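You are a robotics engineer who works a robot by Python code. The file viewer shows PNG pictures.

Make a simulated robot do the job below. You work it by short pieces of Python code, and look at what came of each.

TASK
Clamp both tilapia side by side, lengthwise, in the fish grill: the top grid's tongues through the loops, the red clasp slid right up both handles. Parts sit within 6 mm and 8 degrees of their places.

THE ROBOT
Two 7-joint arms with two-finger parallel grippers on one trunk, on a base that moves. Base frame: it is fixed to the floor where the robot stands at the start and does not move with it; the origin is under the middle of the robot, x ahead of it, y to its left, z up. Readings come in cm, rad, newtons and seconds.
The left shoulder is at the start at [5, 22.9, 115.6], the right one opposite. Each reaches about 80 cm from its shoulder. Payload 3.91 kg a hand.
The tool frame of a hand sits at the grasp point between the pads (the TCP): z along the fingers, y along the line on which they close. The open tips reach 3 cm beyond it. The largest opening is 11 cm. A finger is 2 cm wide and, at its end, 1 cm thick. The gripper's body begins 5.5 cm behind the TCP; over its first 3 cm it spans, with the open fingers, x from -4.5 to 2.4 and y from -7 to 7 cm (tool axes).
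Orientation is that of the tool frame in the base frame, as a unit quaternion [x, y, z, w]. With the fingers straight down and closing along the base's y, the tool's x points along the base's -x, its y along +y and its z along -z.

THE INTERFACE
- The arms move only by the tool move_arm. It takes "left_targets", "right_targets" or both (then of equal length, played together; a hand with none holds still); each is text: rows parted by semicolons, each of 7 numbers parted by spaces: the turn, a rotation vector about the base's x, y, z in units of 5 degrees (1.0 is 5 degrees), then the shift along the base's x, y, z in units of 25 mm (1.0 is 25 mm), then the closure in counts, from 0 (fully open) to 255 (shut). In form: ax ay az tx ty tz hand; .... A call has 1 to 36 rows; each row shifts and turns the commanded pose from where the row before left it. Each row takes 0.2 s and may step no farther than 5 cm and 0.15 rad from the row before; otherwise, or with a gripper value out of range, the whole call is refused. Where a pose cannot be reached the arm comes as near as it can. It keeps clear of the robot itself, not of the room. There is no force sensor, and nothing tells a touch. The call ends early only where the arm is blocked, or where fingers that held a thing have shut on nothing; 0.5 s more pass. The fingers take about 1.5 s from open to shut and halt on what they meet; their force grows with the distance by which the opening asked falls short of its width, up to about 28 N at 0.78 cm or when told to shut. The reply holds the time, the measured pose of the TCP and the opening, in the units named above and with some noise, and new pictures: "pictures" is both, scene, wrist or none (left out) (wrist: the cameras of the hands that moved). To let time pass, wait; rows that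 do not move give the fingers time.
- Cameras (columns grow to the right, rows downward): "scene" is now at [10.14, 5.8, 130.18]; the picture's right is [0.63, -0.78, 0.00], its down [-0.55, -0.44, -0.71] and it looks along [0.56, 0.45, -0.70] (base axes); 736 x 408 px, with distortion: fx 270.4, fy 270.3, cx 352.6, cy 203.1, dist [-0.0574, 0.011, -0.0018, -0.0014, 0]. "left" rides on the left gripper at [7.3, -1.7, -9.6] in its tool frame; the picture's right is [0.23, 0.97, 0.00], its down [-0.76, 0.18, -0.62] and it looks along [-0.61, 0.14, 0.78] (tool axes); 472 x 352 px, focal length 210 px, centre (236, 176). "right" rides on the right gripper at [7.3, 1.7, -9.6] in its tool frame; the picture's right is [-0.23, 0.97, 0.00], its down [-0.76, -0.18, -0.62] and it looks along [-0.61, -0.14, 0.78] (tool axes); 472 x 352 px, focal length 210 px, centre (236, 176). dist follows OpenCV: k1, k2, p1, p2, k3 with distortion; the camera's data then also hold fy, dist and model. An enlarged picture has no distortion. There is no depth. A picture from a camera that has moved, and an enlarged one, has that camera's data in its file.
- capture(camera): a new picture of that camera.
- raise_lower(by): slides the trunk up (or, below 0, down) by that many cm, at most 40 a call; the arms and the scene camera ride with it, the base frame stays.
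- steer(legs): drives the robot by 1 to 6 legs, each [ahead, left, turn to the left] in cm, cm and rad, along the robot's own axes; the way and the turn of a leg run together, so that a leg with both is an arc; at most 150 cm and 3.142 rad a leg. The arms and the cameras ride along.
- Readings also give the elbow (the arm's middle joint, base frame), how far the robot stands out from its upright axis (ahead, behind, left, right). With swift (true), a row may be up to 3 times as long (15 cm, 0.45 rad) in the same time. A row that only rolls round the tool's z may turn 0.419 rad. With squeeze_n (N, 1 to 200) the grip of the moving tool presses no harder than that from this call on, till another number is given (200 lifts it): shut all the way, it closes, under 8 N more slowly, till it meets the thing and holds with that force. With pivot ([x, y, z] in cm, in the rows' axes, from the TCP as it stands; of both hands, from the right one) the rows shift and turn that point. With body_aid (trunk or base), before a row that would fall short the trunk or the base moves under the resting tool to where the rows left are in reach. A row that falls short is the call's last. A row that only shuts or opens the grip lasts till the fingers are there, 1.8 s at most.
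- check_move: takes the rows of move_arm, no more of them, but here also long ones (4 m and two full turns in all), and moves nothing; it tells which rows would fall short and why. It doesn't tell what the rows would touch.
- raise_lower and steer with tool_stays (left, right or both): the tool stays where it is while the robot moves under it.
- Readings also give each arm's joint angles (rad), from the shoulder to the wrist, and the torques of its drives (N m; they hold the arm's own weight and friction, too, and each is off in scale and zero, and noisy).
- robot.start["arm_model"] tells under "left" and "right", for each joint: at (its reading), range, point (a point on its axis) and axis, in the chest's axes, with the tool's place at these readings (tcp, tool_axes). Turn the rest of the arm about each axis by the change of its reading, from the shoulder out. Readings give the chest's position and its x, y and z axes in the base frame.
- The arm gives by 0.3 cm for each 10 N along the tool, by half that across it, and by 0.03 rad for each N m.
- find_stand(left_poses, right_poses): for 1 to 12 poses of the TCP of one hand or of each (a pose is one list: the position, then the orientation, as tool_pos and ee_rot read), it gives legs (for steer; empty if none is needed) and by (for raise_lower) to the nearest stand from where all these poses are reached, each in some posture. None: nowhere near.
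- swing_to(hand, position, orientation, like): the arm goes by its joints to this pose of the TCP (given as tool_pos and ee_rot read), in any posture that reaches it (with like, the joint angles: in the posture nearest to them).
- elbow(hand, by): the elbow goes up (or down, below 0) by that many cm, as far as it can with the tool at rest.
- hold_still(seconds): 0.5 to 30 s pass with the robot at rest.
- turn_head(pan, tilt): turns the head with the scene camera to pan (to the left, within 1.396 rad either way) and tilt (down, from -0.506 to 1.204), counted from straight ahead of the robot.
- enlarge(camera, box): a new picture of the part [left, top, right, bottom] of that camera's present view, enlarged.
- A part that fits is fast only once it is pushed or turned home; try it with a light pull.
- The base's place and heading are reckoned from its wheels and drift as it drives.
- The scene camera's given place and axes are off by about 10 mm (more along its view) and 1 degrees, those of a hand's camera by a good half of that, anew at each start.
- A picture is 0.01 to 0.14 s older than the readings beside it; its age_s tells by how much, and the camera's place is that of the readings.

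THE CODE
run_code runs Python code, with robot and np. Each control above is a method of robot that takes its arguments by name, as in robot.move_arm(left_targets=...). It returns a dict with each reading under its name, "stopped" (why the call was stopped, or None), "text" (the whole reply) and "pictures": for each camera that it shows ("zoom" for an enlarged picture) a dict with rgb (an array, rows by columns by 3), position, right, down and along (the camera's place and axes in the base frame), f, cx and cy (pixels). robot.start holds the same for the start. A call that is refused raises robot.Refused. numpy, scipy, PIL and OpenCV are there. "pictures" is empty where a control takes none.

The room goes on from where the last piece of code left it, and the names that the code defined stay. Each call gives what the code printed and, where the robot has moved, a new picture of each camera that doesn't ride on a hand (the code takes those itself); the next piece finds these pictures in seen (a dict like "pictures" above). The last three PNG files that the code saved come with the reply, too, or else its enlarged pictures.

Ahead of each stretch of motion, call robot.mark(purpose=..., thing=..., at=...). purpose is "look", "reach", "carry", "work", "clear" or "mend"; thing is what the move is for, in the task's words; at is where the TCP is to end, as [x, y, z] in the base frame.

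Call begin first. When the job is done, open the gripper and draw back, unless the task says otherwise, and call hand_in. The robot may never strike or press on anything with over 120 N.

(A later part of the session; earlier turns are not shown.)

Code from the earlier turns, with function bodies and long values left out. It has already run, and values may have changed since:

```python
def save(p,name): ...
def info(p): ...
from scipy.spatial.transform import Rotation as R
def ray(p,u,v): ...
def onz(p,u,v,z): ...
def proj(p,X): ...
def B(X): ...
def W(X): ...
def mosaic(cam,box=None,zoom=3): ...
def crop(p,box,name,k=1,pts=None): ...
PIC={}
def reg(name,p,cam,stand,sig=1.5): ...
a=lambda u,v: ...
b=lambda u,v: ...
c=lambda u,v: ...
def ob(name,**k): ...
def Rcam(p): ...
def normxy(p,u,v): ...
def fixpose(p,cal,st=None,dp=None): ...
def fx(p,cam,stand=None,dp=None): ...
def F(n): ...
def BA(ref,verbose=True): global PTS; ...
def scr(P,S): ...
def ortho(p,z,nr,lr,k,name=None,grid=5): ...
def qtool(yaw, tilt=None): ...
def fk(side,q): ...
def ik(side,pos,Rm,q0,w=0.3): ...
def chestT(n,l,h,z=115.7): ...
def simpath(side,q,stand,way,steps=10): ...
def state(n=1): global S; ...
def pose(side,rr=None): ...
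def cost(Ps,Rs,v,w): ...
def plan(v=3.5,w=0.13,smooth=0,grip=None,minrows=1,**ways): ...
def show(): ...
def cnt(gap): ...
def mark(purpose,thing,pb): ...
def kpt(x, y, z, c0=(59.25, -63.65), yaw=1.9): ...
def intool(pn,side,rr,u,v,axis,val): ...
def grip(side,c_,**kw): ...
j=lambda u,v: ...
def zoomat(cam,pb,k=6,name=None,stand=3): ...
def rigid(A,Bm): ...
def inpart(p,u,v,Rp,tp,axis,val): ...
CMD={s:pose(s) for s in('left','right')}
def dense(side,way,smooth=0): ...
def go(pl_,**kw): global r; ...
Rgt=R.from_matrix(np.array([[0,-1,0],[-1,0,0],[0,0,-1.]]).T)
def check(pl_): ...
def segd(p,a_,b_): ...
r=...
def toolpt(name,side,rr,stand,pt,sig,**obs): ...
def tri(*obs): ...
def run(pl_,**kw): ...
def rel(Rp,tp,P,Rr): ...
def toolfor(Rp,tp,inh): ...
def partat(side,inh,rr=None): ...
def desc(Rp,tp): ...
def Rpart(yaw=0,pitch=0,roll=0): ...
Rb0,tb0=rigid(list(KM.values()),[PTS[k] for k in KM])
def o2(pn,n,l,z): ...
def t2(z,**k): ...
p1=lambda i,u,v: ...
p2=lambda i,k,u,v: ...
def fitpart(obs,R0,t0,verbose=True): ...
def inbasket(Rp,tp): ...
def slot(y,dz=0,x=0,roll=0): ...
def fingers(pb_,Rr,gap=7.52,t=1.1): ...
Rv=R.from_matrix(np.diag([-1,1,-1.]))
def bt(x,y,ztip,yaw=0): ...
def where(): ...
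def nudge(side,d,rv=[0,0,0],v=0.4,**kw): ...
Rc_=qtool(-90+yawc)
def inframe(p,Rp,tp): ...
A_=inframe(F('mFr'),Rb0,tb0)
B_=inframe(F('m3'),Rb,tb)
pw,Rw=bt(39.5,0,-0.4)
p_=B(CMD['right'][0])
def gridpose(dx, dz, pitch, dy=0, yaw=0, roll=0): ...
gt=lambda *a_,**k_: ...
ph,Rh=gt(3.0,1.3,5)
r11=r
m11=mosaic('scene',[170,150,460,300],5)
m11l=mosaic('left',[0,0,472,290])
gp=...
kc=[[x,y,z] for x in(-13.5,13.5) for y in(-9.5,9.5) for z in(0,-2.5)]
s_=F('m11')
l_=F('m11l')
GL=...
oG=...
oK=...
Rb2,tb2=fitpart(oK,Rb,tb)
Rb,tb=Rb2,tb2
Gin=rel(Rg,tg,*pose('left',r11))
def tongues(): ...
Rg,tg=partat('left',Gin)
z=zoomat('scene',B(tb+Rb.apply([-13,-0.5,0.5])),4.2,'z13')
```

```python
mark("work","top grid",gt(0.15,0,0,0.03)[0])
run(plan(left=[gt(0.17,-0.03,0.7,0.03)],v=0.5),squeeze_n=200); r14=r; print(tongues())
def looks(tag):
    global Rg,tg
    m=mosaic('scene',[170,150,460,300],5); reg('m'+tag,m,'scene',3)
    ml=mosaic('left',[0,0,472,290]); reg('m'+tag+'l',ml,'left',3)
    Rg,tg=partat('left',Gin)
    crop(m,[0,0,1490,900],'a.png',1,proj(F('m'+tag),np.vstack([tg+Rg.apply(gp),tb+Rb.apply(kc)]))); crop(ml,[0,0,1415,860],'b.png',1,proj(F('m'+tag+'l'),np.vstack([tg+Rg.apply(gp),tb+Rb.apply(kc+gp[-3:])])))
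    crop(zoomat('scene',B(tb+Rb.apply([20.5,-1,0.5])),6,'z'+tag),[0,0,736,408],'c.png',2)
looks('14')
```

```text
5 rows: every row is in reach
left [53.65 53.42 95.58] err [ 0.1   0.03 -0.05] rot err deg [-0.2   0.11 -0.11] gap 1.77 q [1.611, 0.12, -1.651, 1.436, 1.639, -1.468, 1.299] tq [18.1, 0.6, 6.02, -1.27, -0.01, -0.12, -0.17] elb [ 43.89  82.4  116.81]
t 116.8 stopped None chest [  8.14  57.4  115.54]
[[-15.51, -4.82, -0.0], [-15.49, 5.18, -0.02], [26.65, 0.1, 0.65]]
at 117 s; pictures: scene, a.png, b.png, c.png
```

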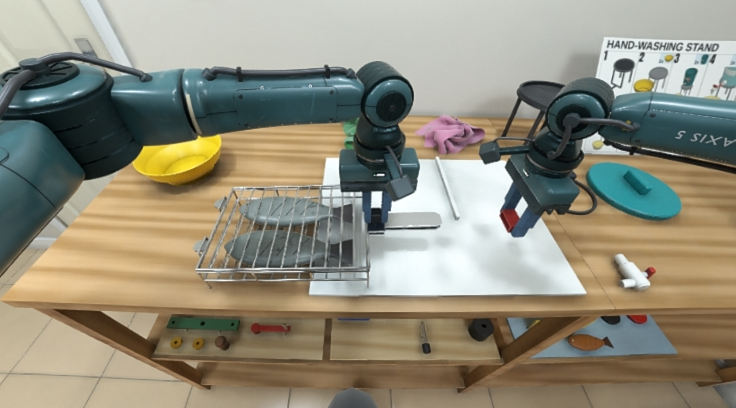

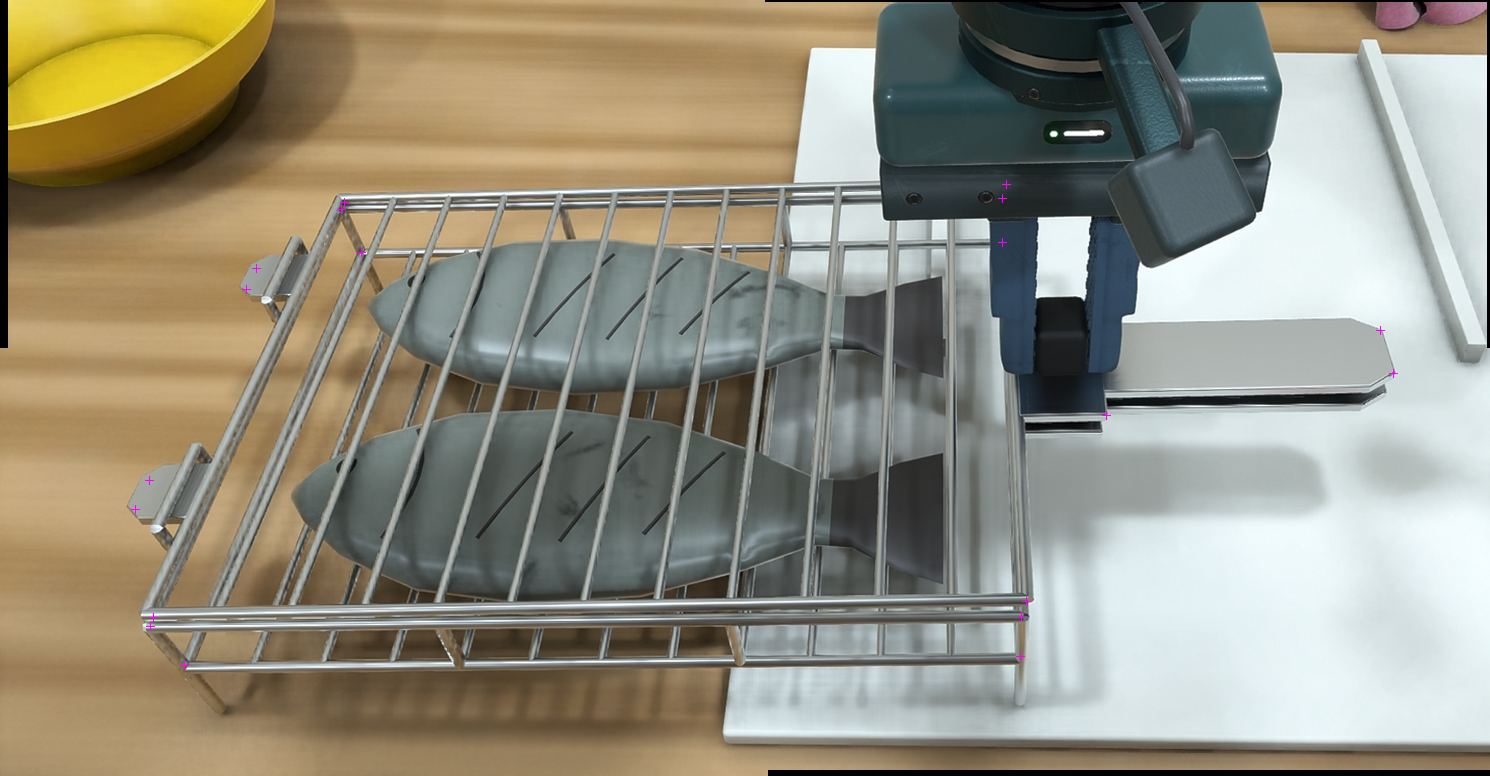

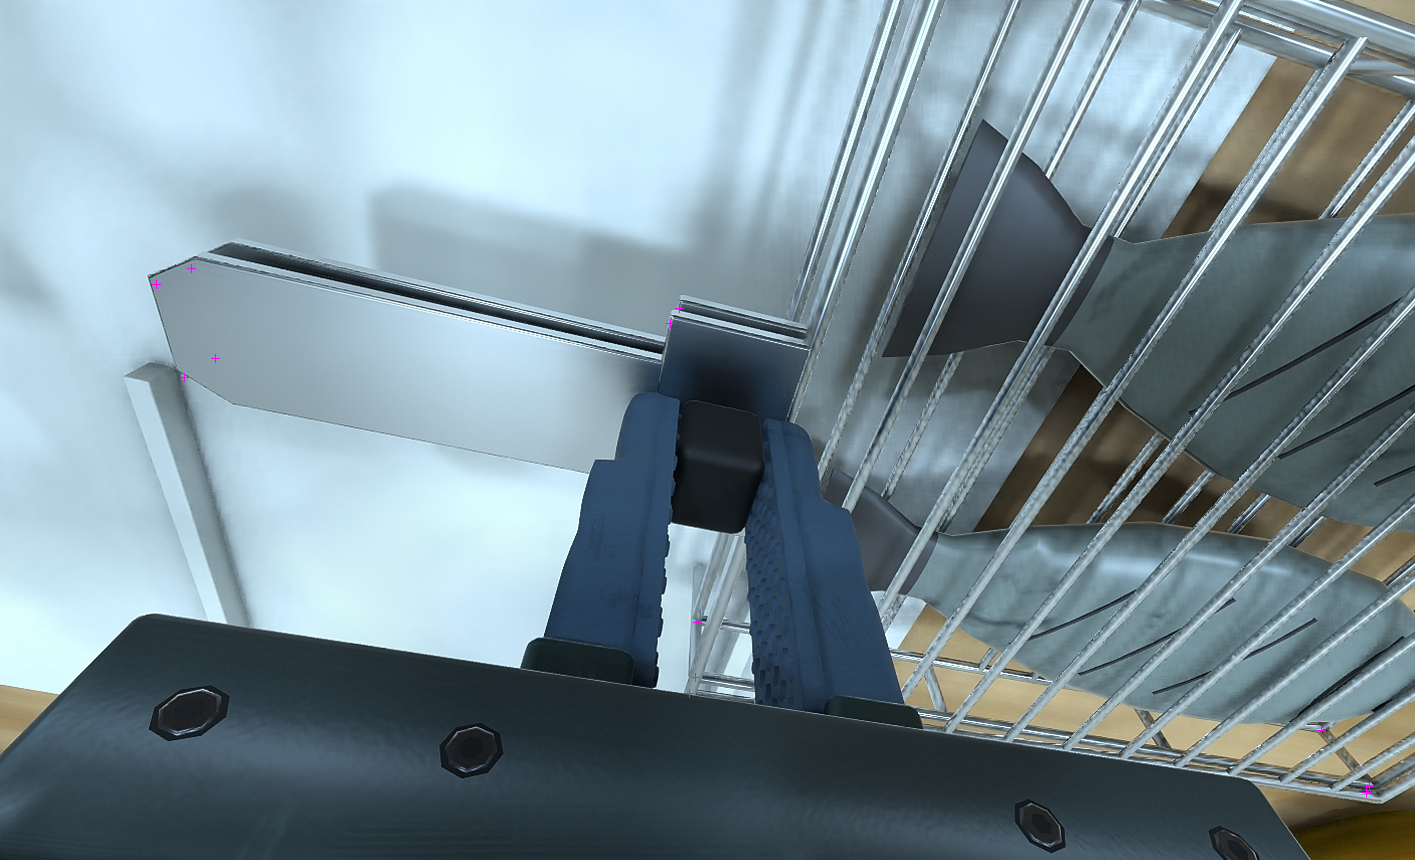

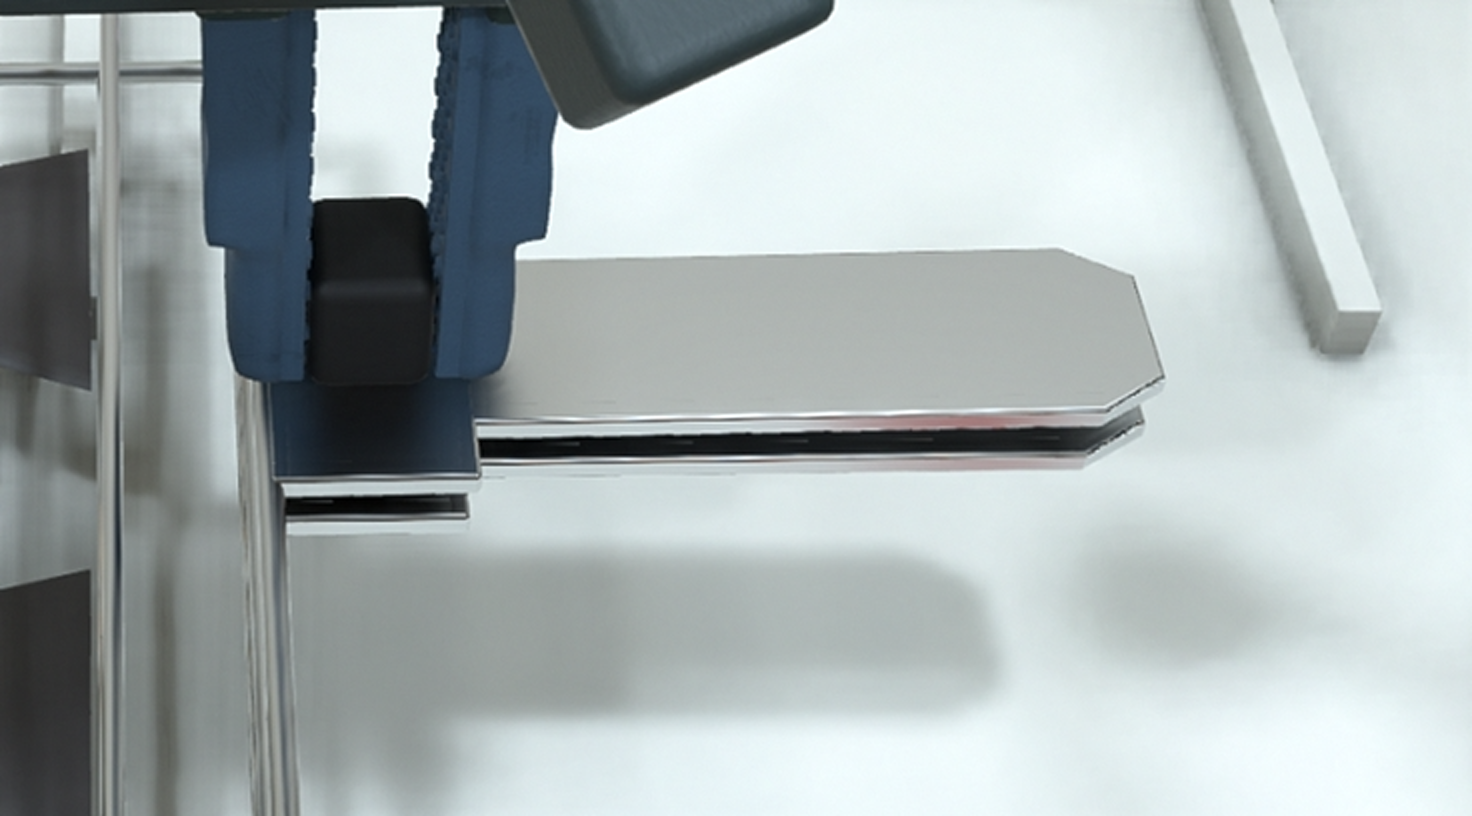

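```python
run(plan(left=[gt(0.14,-0.03,0.55,-0.1),gt(0.12,0.0,-0.35,-0.1)],v=0.25),squeeze_n=200); r15=r; print(tongues())
looks('15')
```

```text
4 rows: every row is in reach
left [53.4  53.47 95.25] err [-0.02  0.12  0.11] rot err deg [-0.19  0.32 -0.11] gap 1.77 q [1.609, 0.112, -1.66, 1.431, 1.634, -1.475, 1.302] tq [17.5, 0.36, 5.48, -1.62, -0.03, -0.46, -0.12] elb [ 43.91  82.15 116.59]
t 118.0 stopped None chest [  8.14  57.41 115.54]
[[-15.64, -5.09, 0.26], [-15.62, 4.91, 0.2], [26.52, -0.16, 0.11]]
at 118 s; pictures: scene, a.png, b.png, c.png
```

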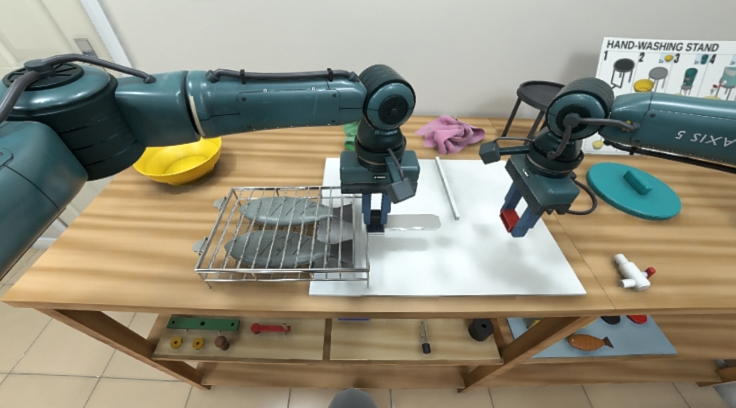

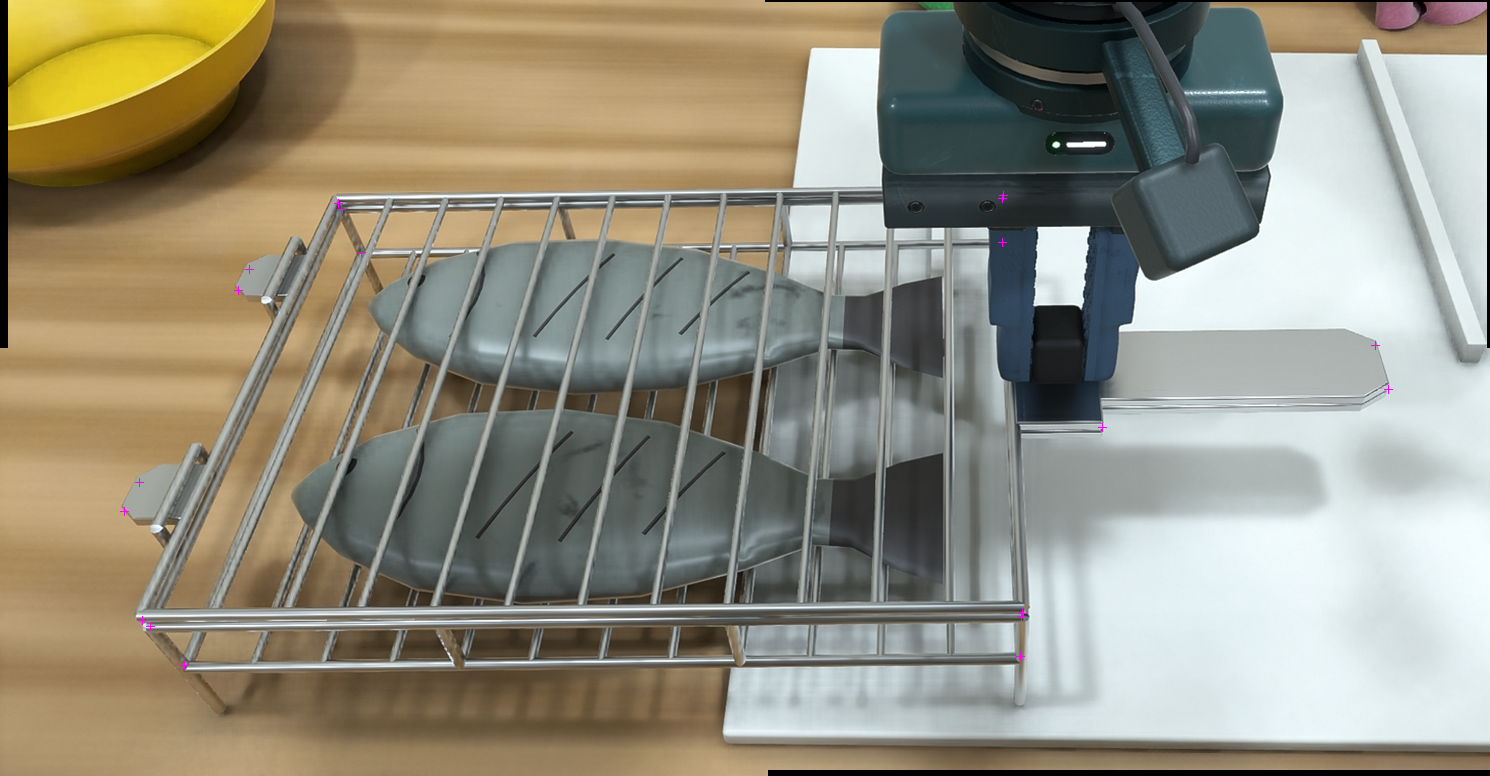

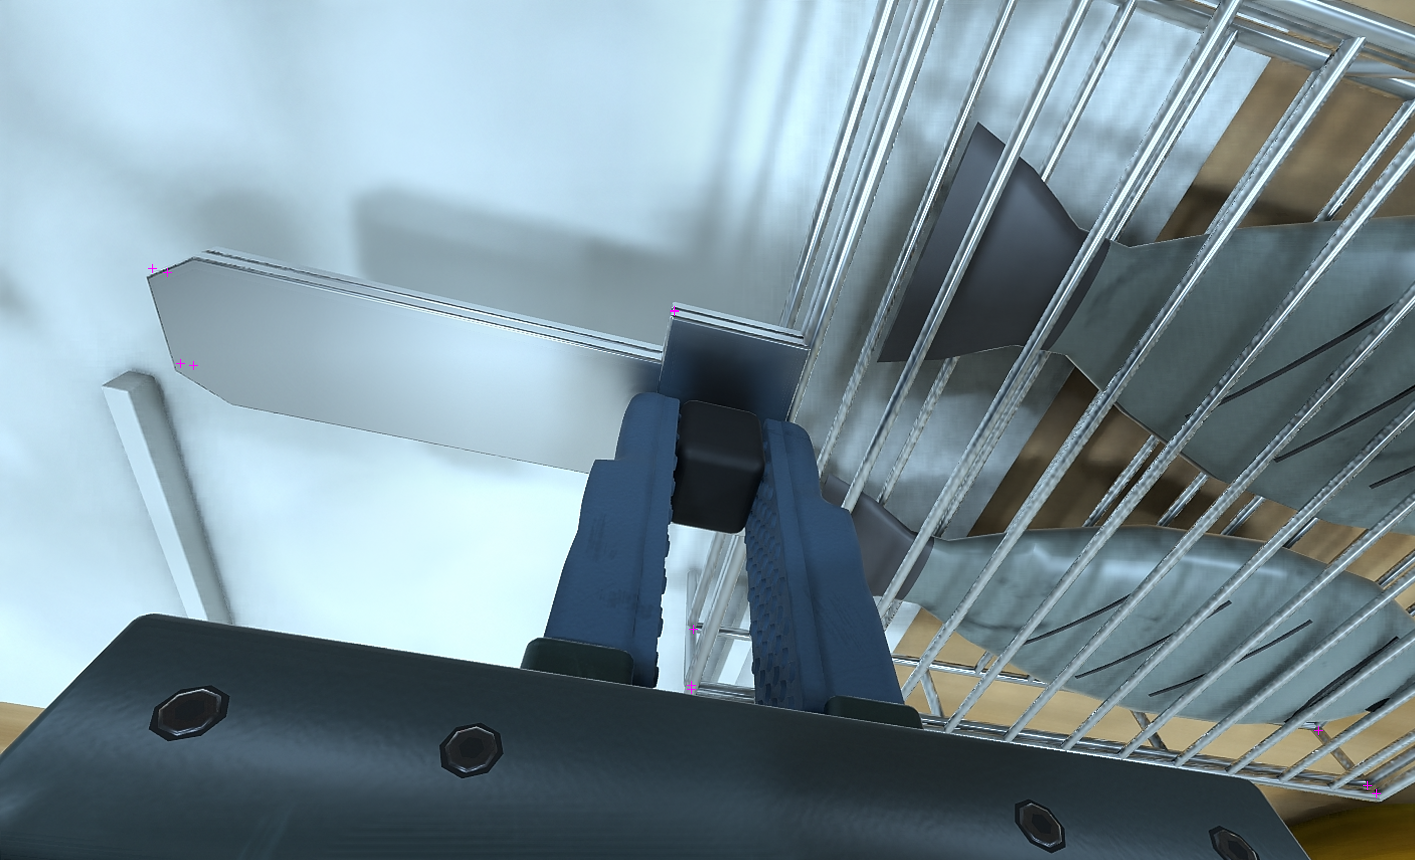

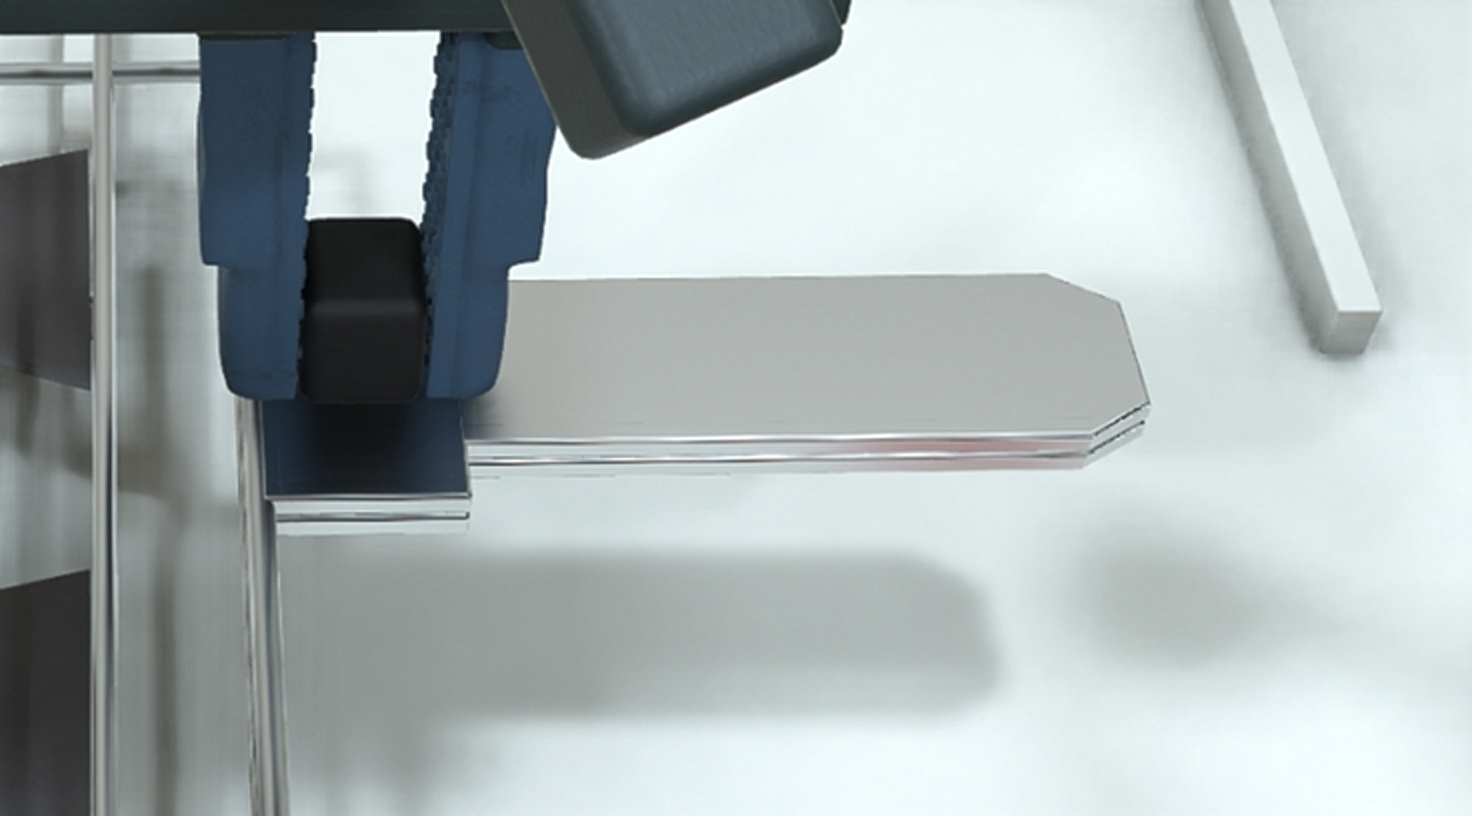

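```python
mark("clear","top grid",B(CMD['left'][0])+[0,0,4])
grip('left',cnt(3.4))
Rlb=Rb*Rgt
lt=lambda x,ztip:(B(tb+Rb.apply([x,0,ztip+3])),Rlb)
Cin=(Rv.inv(),np.array([0.02,0,2.35]))
def ct(x,y=0,z=0.2,rv=[0,0,0]): return toolfor(Rb*R.from_rotvec(np.radians(rv)),tb+Rb.apply([x,y,z]),Cin)
mark("carry","red clasp",ct(28.5)[0])
run(plan(left=[lt(15,4.6),lt(10,5.5),lt(-15.5,5),lt(-17.9,2.5),lt(-17.8,-1.2)],right=[ct(28.5,0.1)],v=2.8,smooth=0.6),squeeze_n=10); r16=r
def lookc(tag):
    Rp,tp=partat('right',Cin); print('clasp by readings',inbasket(Rp,tp))
    crop(zoomat('right',B(tp+Rb.apply([-1.2,0,0])),4,'z'+tag+'r'),[0,0,472,352],'a.png',2.5)
    crop(zoomat('scene',B(tp+Rb.apply([-3,0,0])),6,'z'+tag),[0,0,736,408],'b.png',2)
lookc('16')
m16l=mosaic('left',[0,0,472,290]); reg('m16l',m16l,'left',3); save(m16l,'c.png')
m16r=mosaic('right',[0,0,472,290]); reg('m16r',m16r,'right',3)
m16=mosaic('scene',[170,150,460,300],5); reg('m16',m16,'scene',3)
```

```text
left [53.47 53.35 95.13] err [ 0.05  0.   -0.01] rot err deg [-0.02  0.13  0.04] gap 3.37 q [1.607, 0.11, -1.662, 1.429, 1.63, -1.477, 1.306] tq [17.23, -0.22, 5.17, -1.72, 0.02, -0.1, -0.17] elb [ 43.91  82.15 116.59]
t 118.7 stopped None chest [  8.12  57.41 115.54]
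16 rows: every row is in reach
left [53.68 86.52 92.05] err [ 0.03  0.28 -0.09] rot err deg [-0.18 -0.06  0.08] gap 3.37 q [1.571, 1.016, -1.716, 1.778, 1.564, -1.408, 0.75] tq [13.97, -0.14, 5.52, -0.64, -0.01, 0.0, -0.08] elb [ 30.56 105.95 115.57]
right [53.41 40.04 94.27] err [-0.2   0.08  0.02] rot err deg [ 0.03 -0.02 -0.01] gap 4.1 q [1.716, 0.737, -1.829, 1.822, -1.52, 1.417, -0.492] tq [15.06, -0.35, 6.5, -1.58, 0.07, 0.1, 0.04] elb [ 37.42  15.53 118.9 ]
t 122.3 stopped None chest [  8.13  57.43 115.58]
clasp by readings pos [28.42 -0.1   0.23]  rotvec deg [ 0.02  0.03 -0.02]
at 122 s; pictures: scene, a.png, b.png, c.png
```

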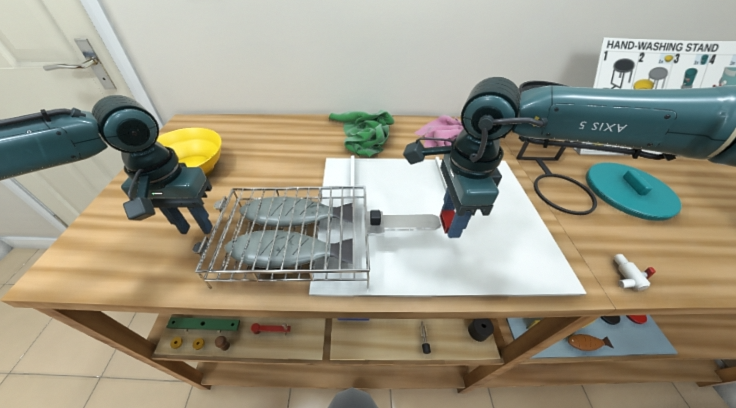

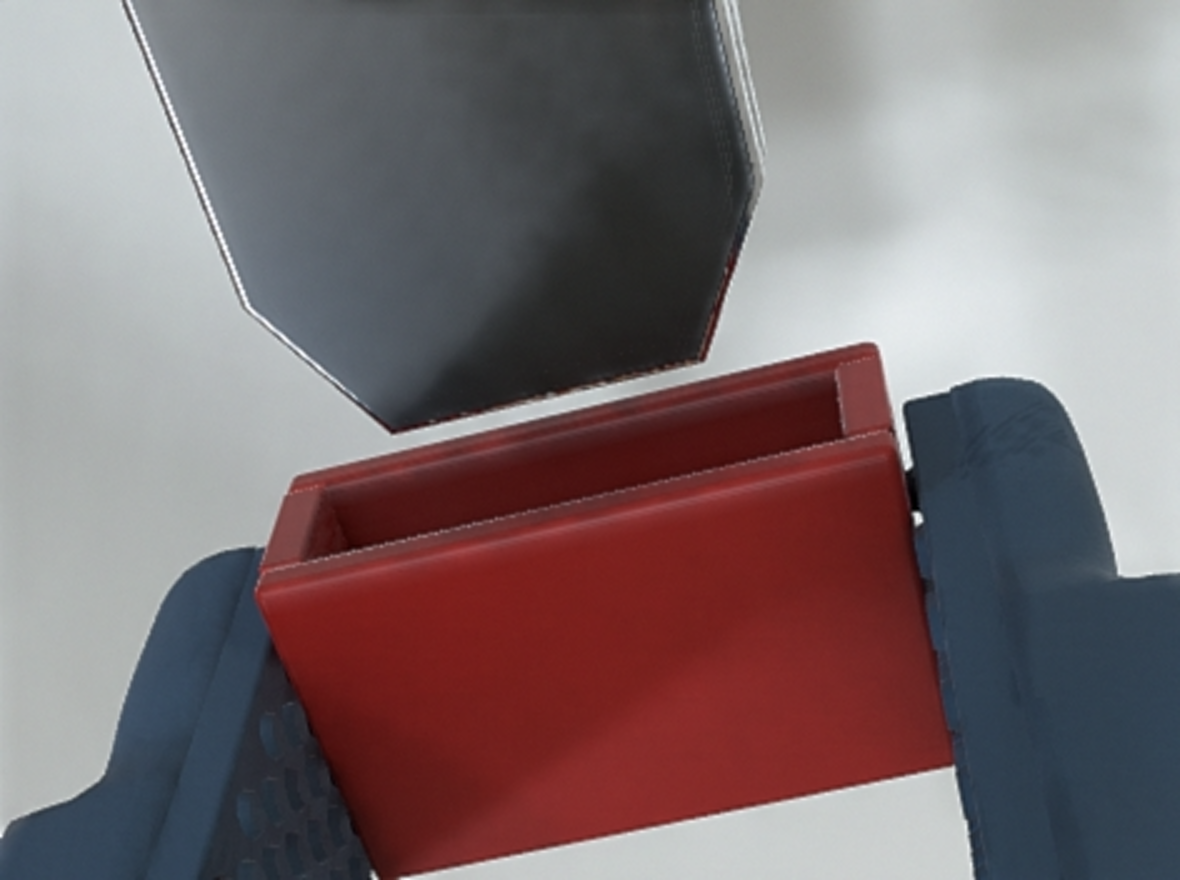

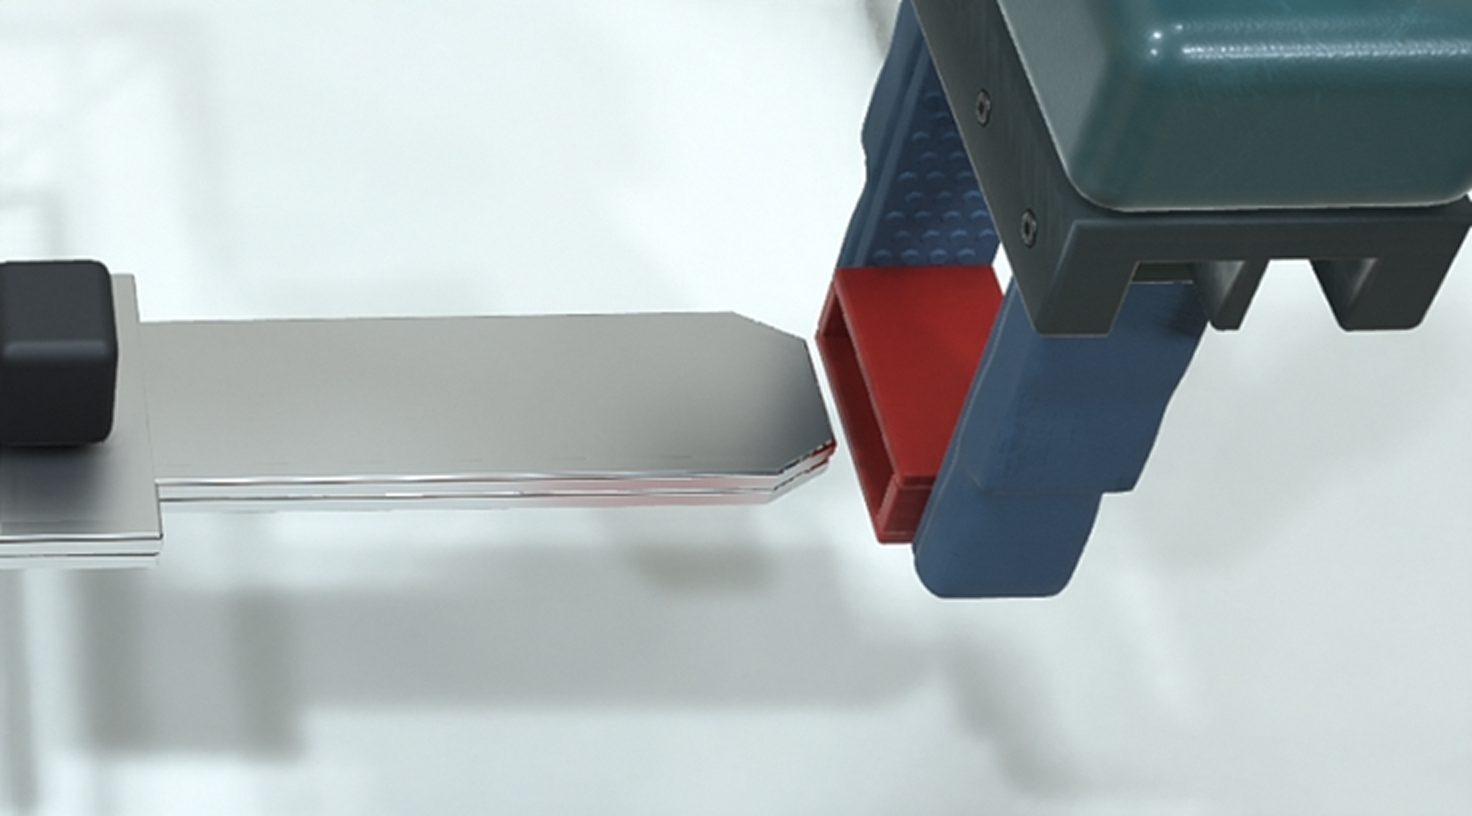

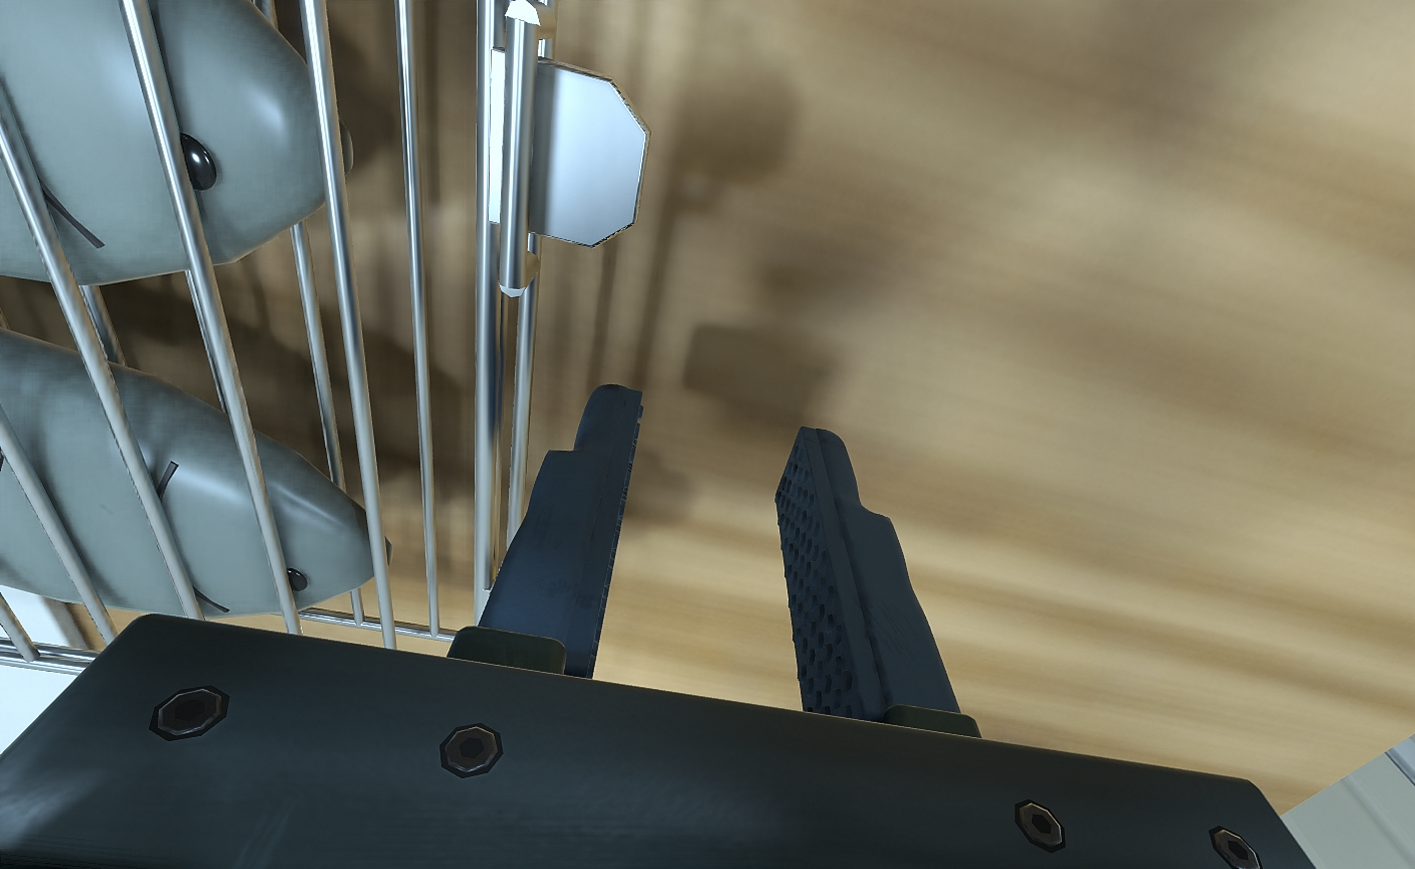

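```python
def tb2(tag,u1,u2):
    X,e=tri((F('z'+tag+'r'),u1[0]/2.5,u1[1]/2.5),(F('z'+tag),u2[0]/2,u2[1]/2)); return Rb.inv().apply(X-tb),e[0]
for nm,u1,u2 in[('tip far',(699,355),(803,340)),('tip near',(392,428),(831,438)),('chamf near',(249,304),(779,471)),('chamf far',(751,178),(733,313)),('clasp top far',(898,454),(834,268)),('clasp top near',(256,598),(897,478)),('clasp bot far',(876,341),(816,339)),('clasp bot near',(292,478),(879,543)),('clasp rear far',(955,764),(991,265)),('slot top far',(843,436),(833,297)),('slot bot far',(836,367),(823,341))]: print(nm,tb2('16',u1,u2))
save(m16r,'a.png'); crop(PIC['z16']['p'],[360,120,480,290],'b.png',6)
print(Rb.inv().apply(pose('left')[0]-tb), [inpart(F('m16l'),u,v,Rb,tb,2,0.4) for u,v in[(485,400),(484,560)]])
```

```text
tip far (array([26.44,  0.74,  0.89]), 0.03)
tip near (array([26.43, -1.17,  0.9 ]), 0.04)
chamf near (array([25.54, -1.74,  0.85]), 0.01)
chamf far (array([25.48,  1.27,  0.92]), 0.02)
clasp top far (array([27.06,  1.77,  1.39]), 0.06)
clasp top near (array([27.08, -2.24,  1.31]), 0.09)
clasp bot far (array([27.1 ,  1.76, -0.24]), 0.03)
clasp bot near (array([27.11, -2.23, -0.23]), 0.03)
clasp rear far (array([29.36,  1.74,  1.41]), 0.0)
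slot top far (array([27.04,  1.46,  1.06]), 0.05)
slot bot far (array([27.08,  1.48,  0.03]), 0.03)
[-18.09   0.03   1.71] [array([-13.5 ,  -0.99,   0.4 ]), array([-13.53,   3.02,   0.4 ])]
at 122 s; pictures: a.png, b.png
```

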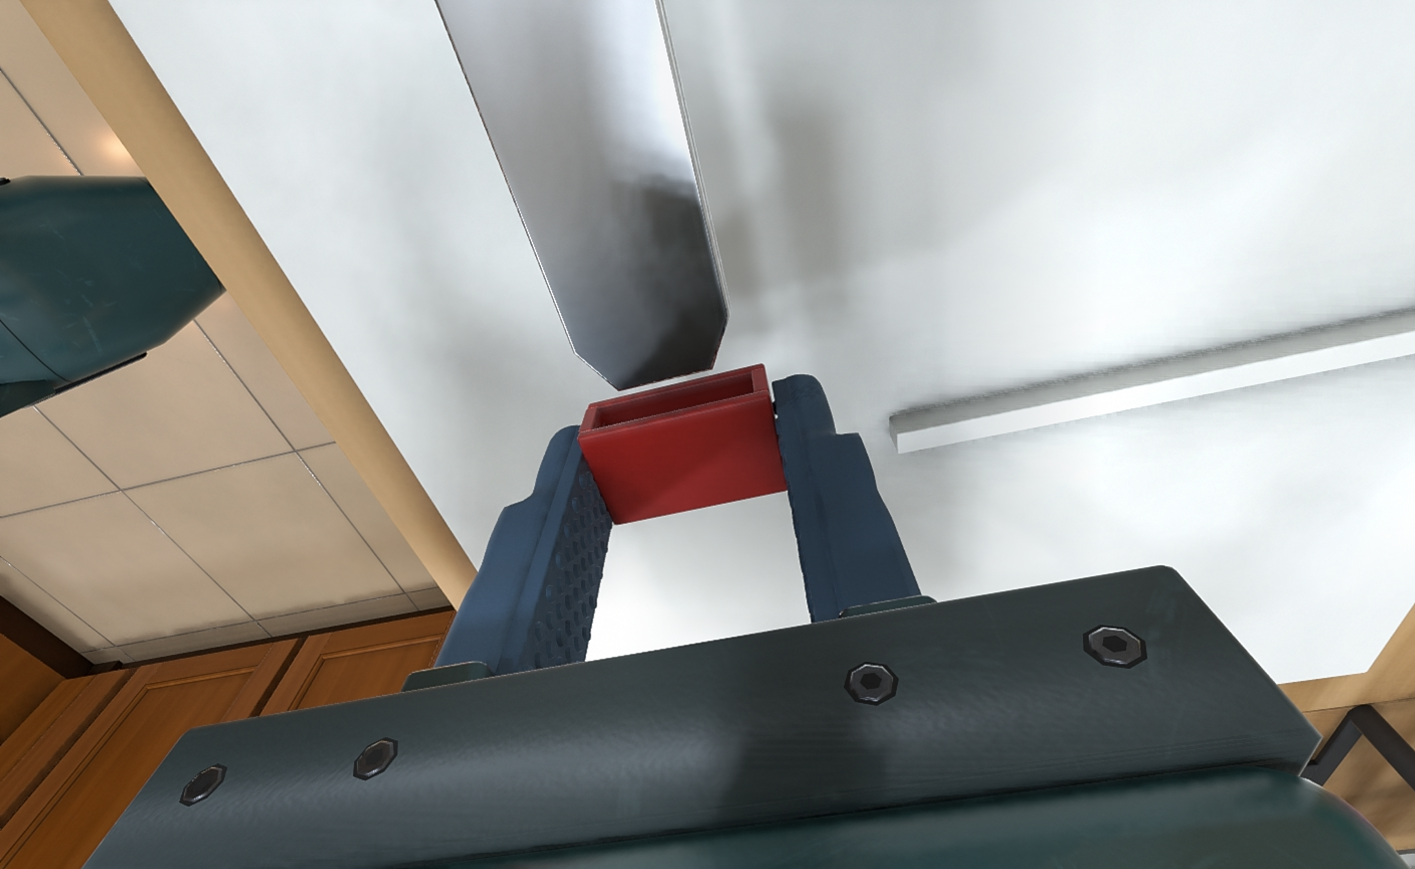

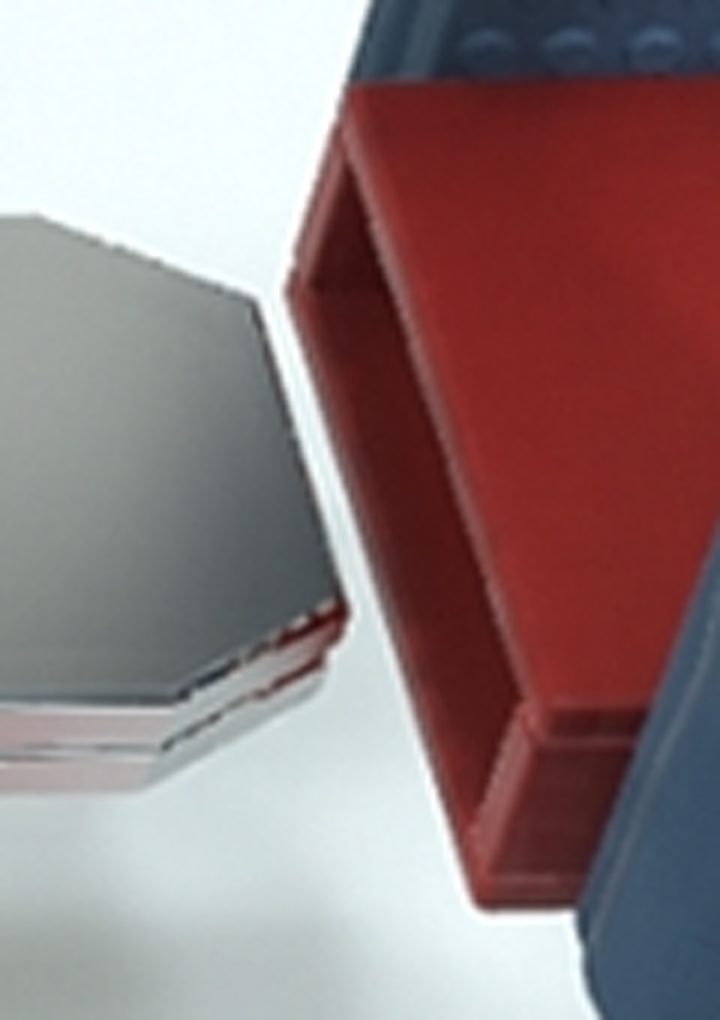

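```python
mark("work","red clasp",ct(17.7)[0])
run(nudge('right',[-0.5,0,-0.04],v=0.25),squeeze_n=10); r17=r
lookc('17')
```

```text
4 rows: every row is in reach
right [53.35 40.32 94.37] err [-0.26 -0.13  0.18] rot err deg [ 0.03 -0.02 -0.01] gap 4.1 q [1.714, 0.726, -1.827, 1.82, -1.52, 1.417, -0.483] tq [14.11, -0.69, 6.9, -1.83, 0.14, 0.04, 0.03] elb [ 37.89  15.64 118.42]
t 123.4 stopped None chest [  8.13  57.41 115.57]
clasp by readings pos [28.14 -0.16  0.33]  rotvec deg [ 0.02  0.03 -0.02]
at 123 s; pictures: scene, a.png, b.png
```

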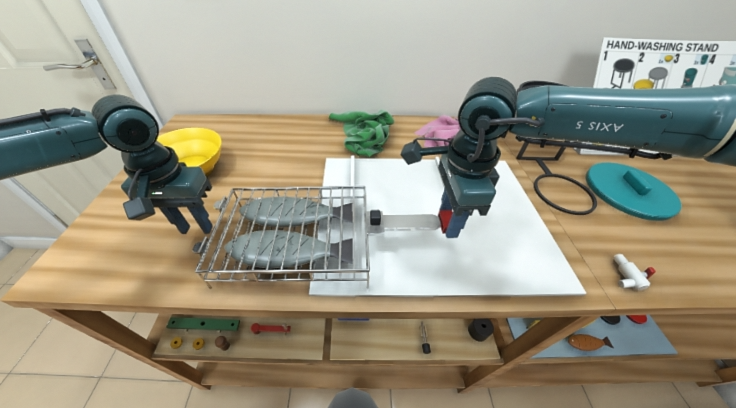

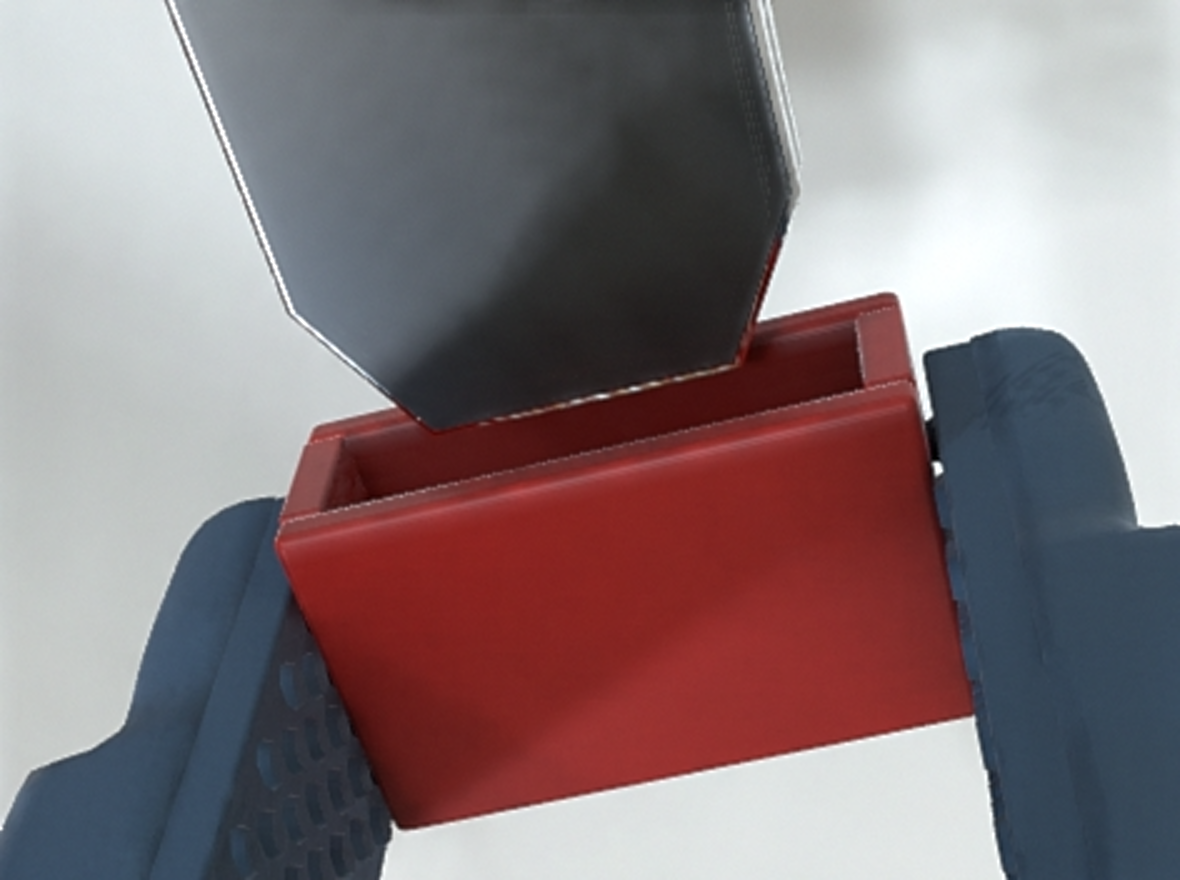

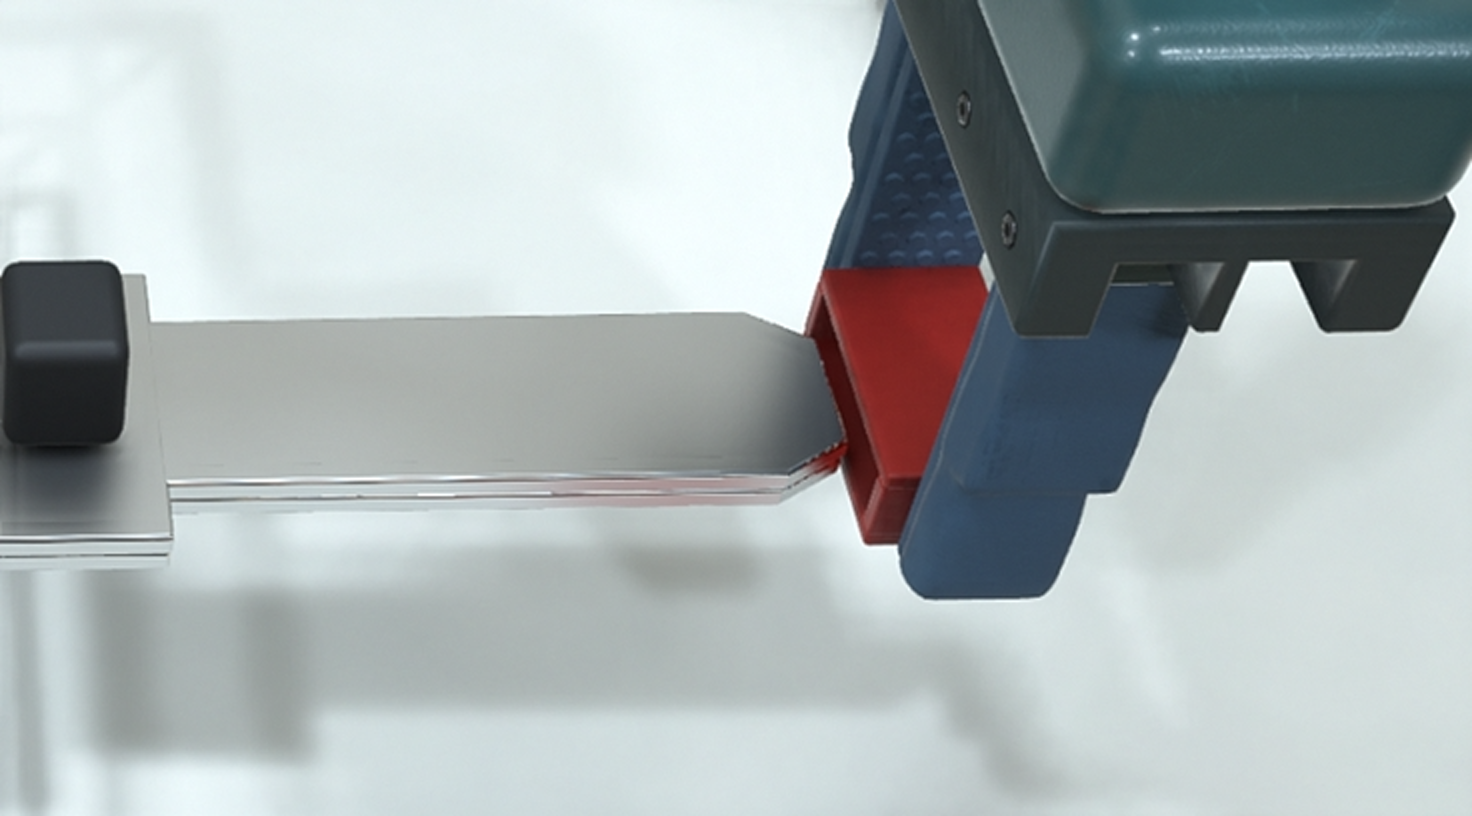

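```python
for nm,u1,u2 in[('tip far',(735,358),(815,340)),('tip near',(435,428),(843,438)),('chamf near',(294,311),(790,471)),('chamf far',(786,188),(745,313)),('clasp top far',(918,404),(821,269)),('clasp top near',(276,548),(883,480)),('clasp bot far',(896,291),(803,341)),('clasp bot near',(312,428),(865,545))]: print(nm,tb2('17',u1,u2))
```

```text
tip far (array([26.48,  0.91,  0.66]), 0.03)
tip near (array([26.47, -1.02,  0.69]), 0.02)
chamf near (array([25.55, -1.61,  0.67]), 0.04)
chamf far (array([25.51,  1.45,  0.7 ]), 0.05)
clasp top far (array([26.75,  1.96,  1.15]), 0.02)
clasp top near (array([26.75, -2.13,  1.11]), 0.04)
clasp bot far (array([26.78,  1.94, -0.52]), 0.02)
clasp bot near (array([26.77, -2.12, -0.44]), 0.02)
at 123 s; pictures: none, as the robot has not moved
```

```python
run(nudge('right',[-1.6,0.03,-0.03],v=0.35),squeeze_n=10); r18=r
lookc('18')
```

```text
6 rows: every row is in reach
right [53.38 41.92 94.14] err [-0.27 -0.13  0.02] rot err deg [-0.22 -0.    0.09] gap 4.1 q [1.705, 0.679, -1.82, 1.805, -1.518, 1.415, -0.454] tq [14.52, -0.49, 6.75, -1.66, 0.09, -0.04, 0.08] elb [ 38.77  17.29 118.66]
t 124.9 stopped None chest [  8.12  57.42 115.57]
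clasp by readings pos [26.54 -0.14  0.15]  rotvec deg [ 0.   -0.23  0.09]
at 125 s; pictures: scene, a.png, b.png
```

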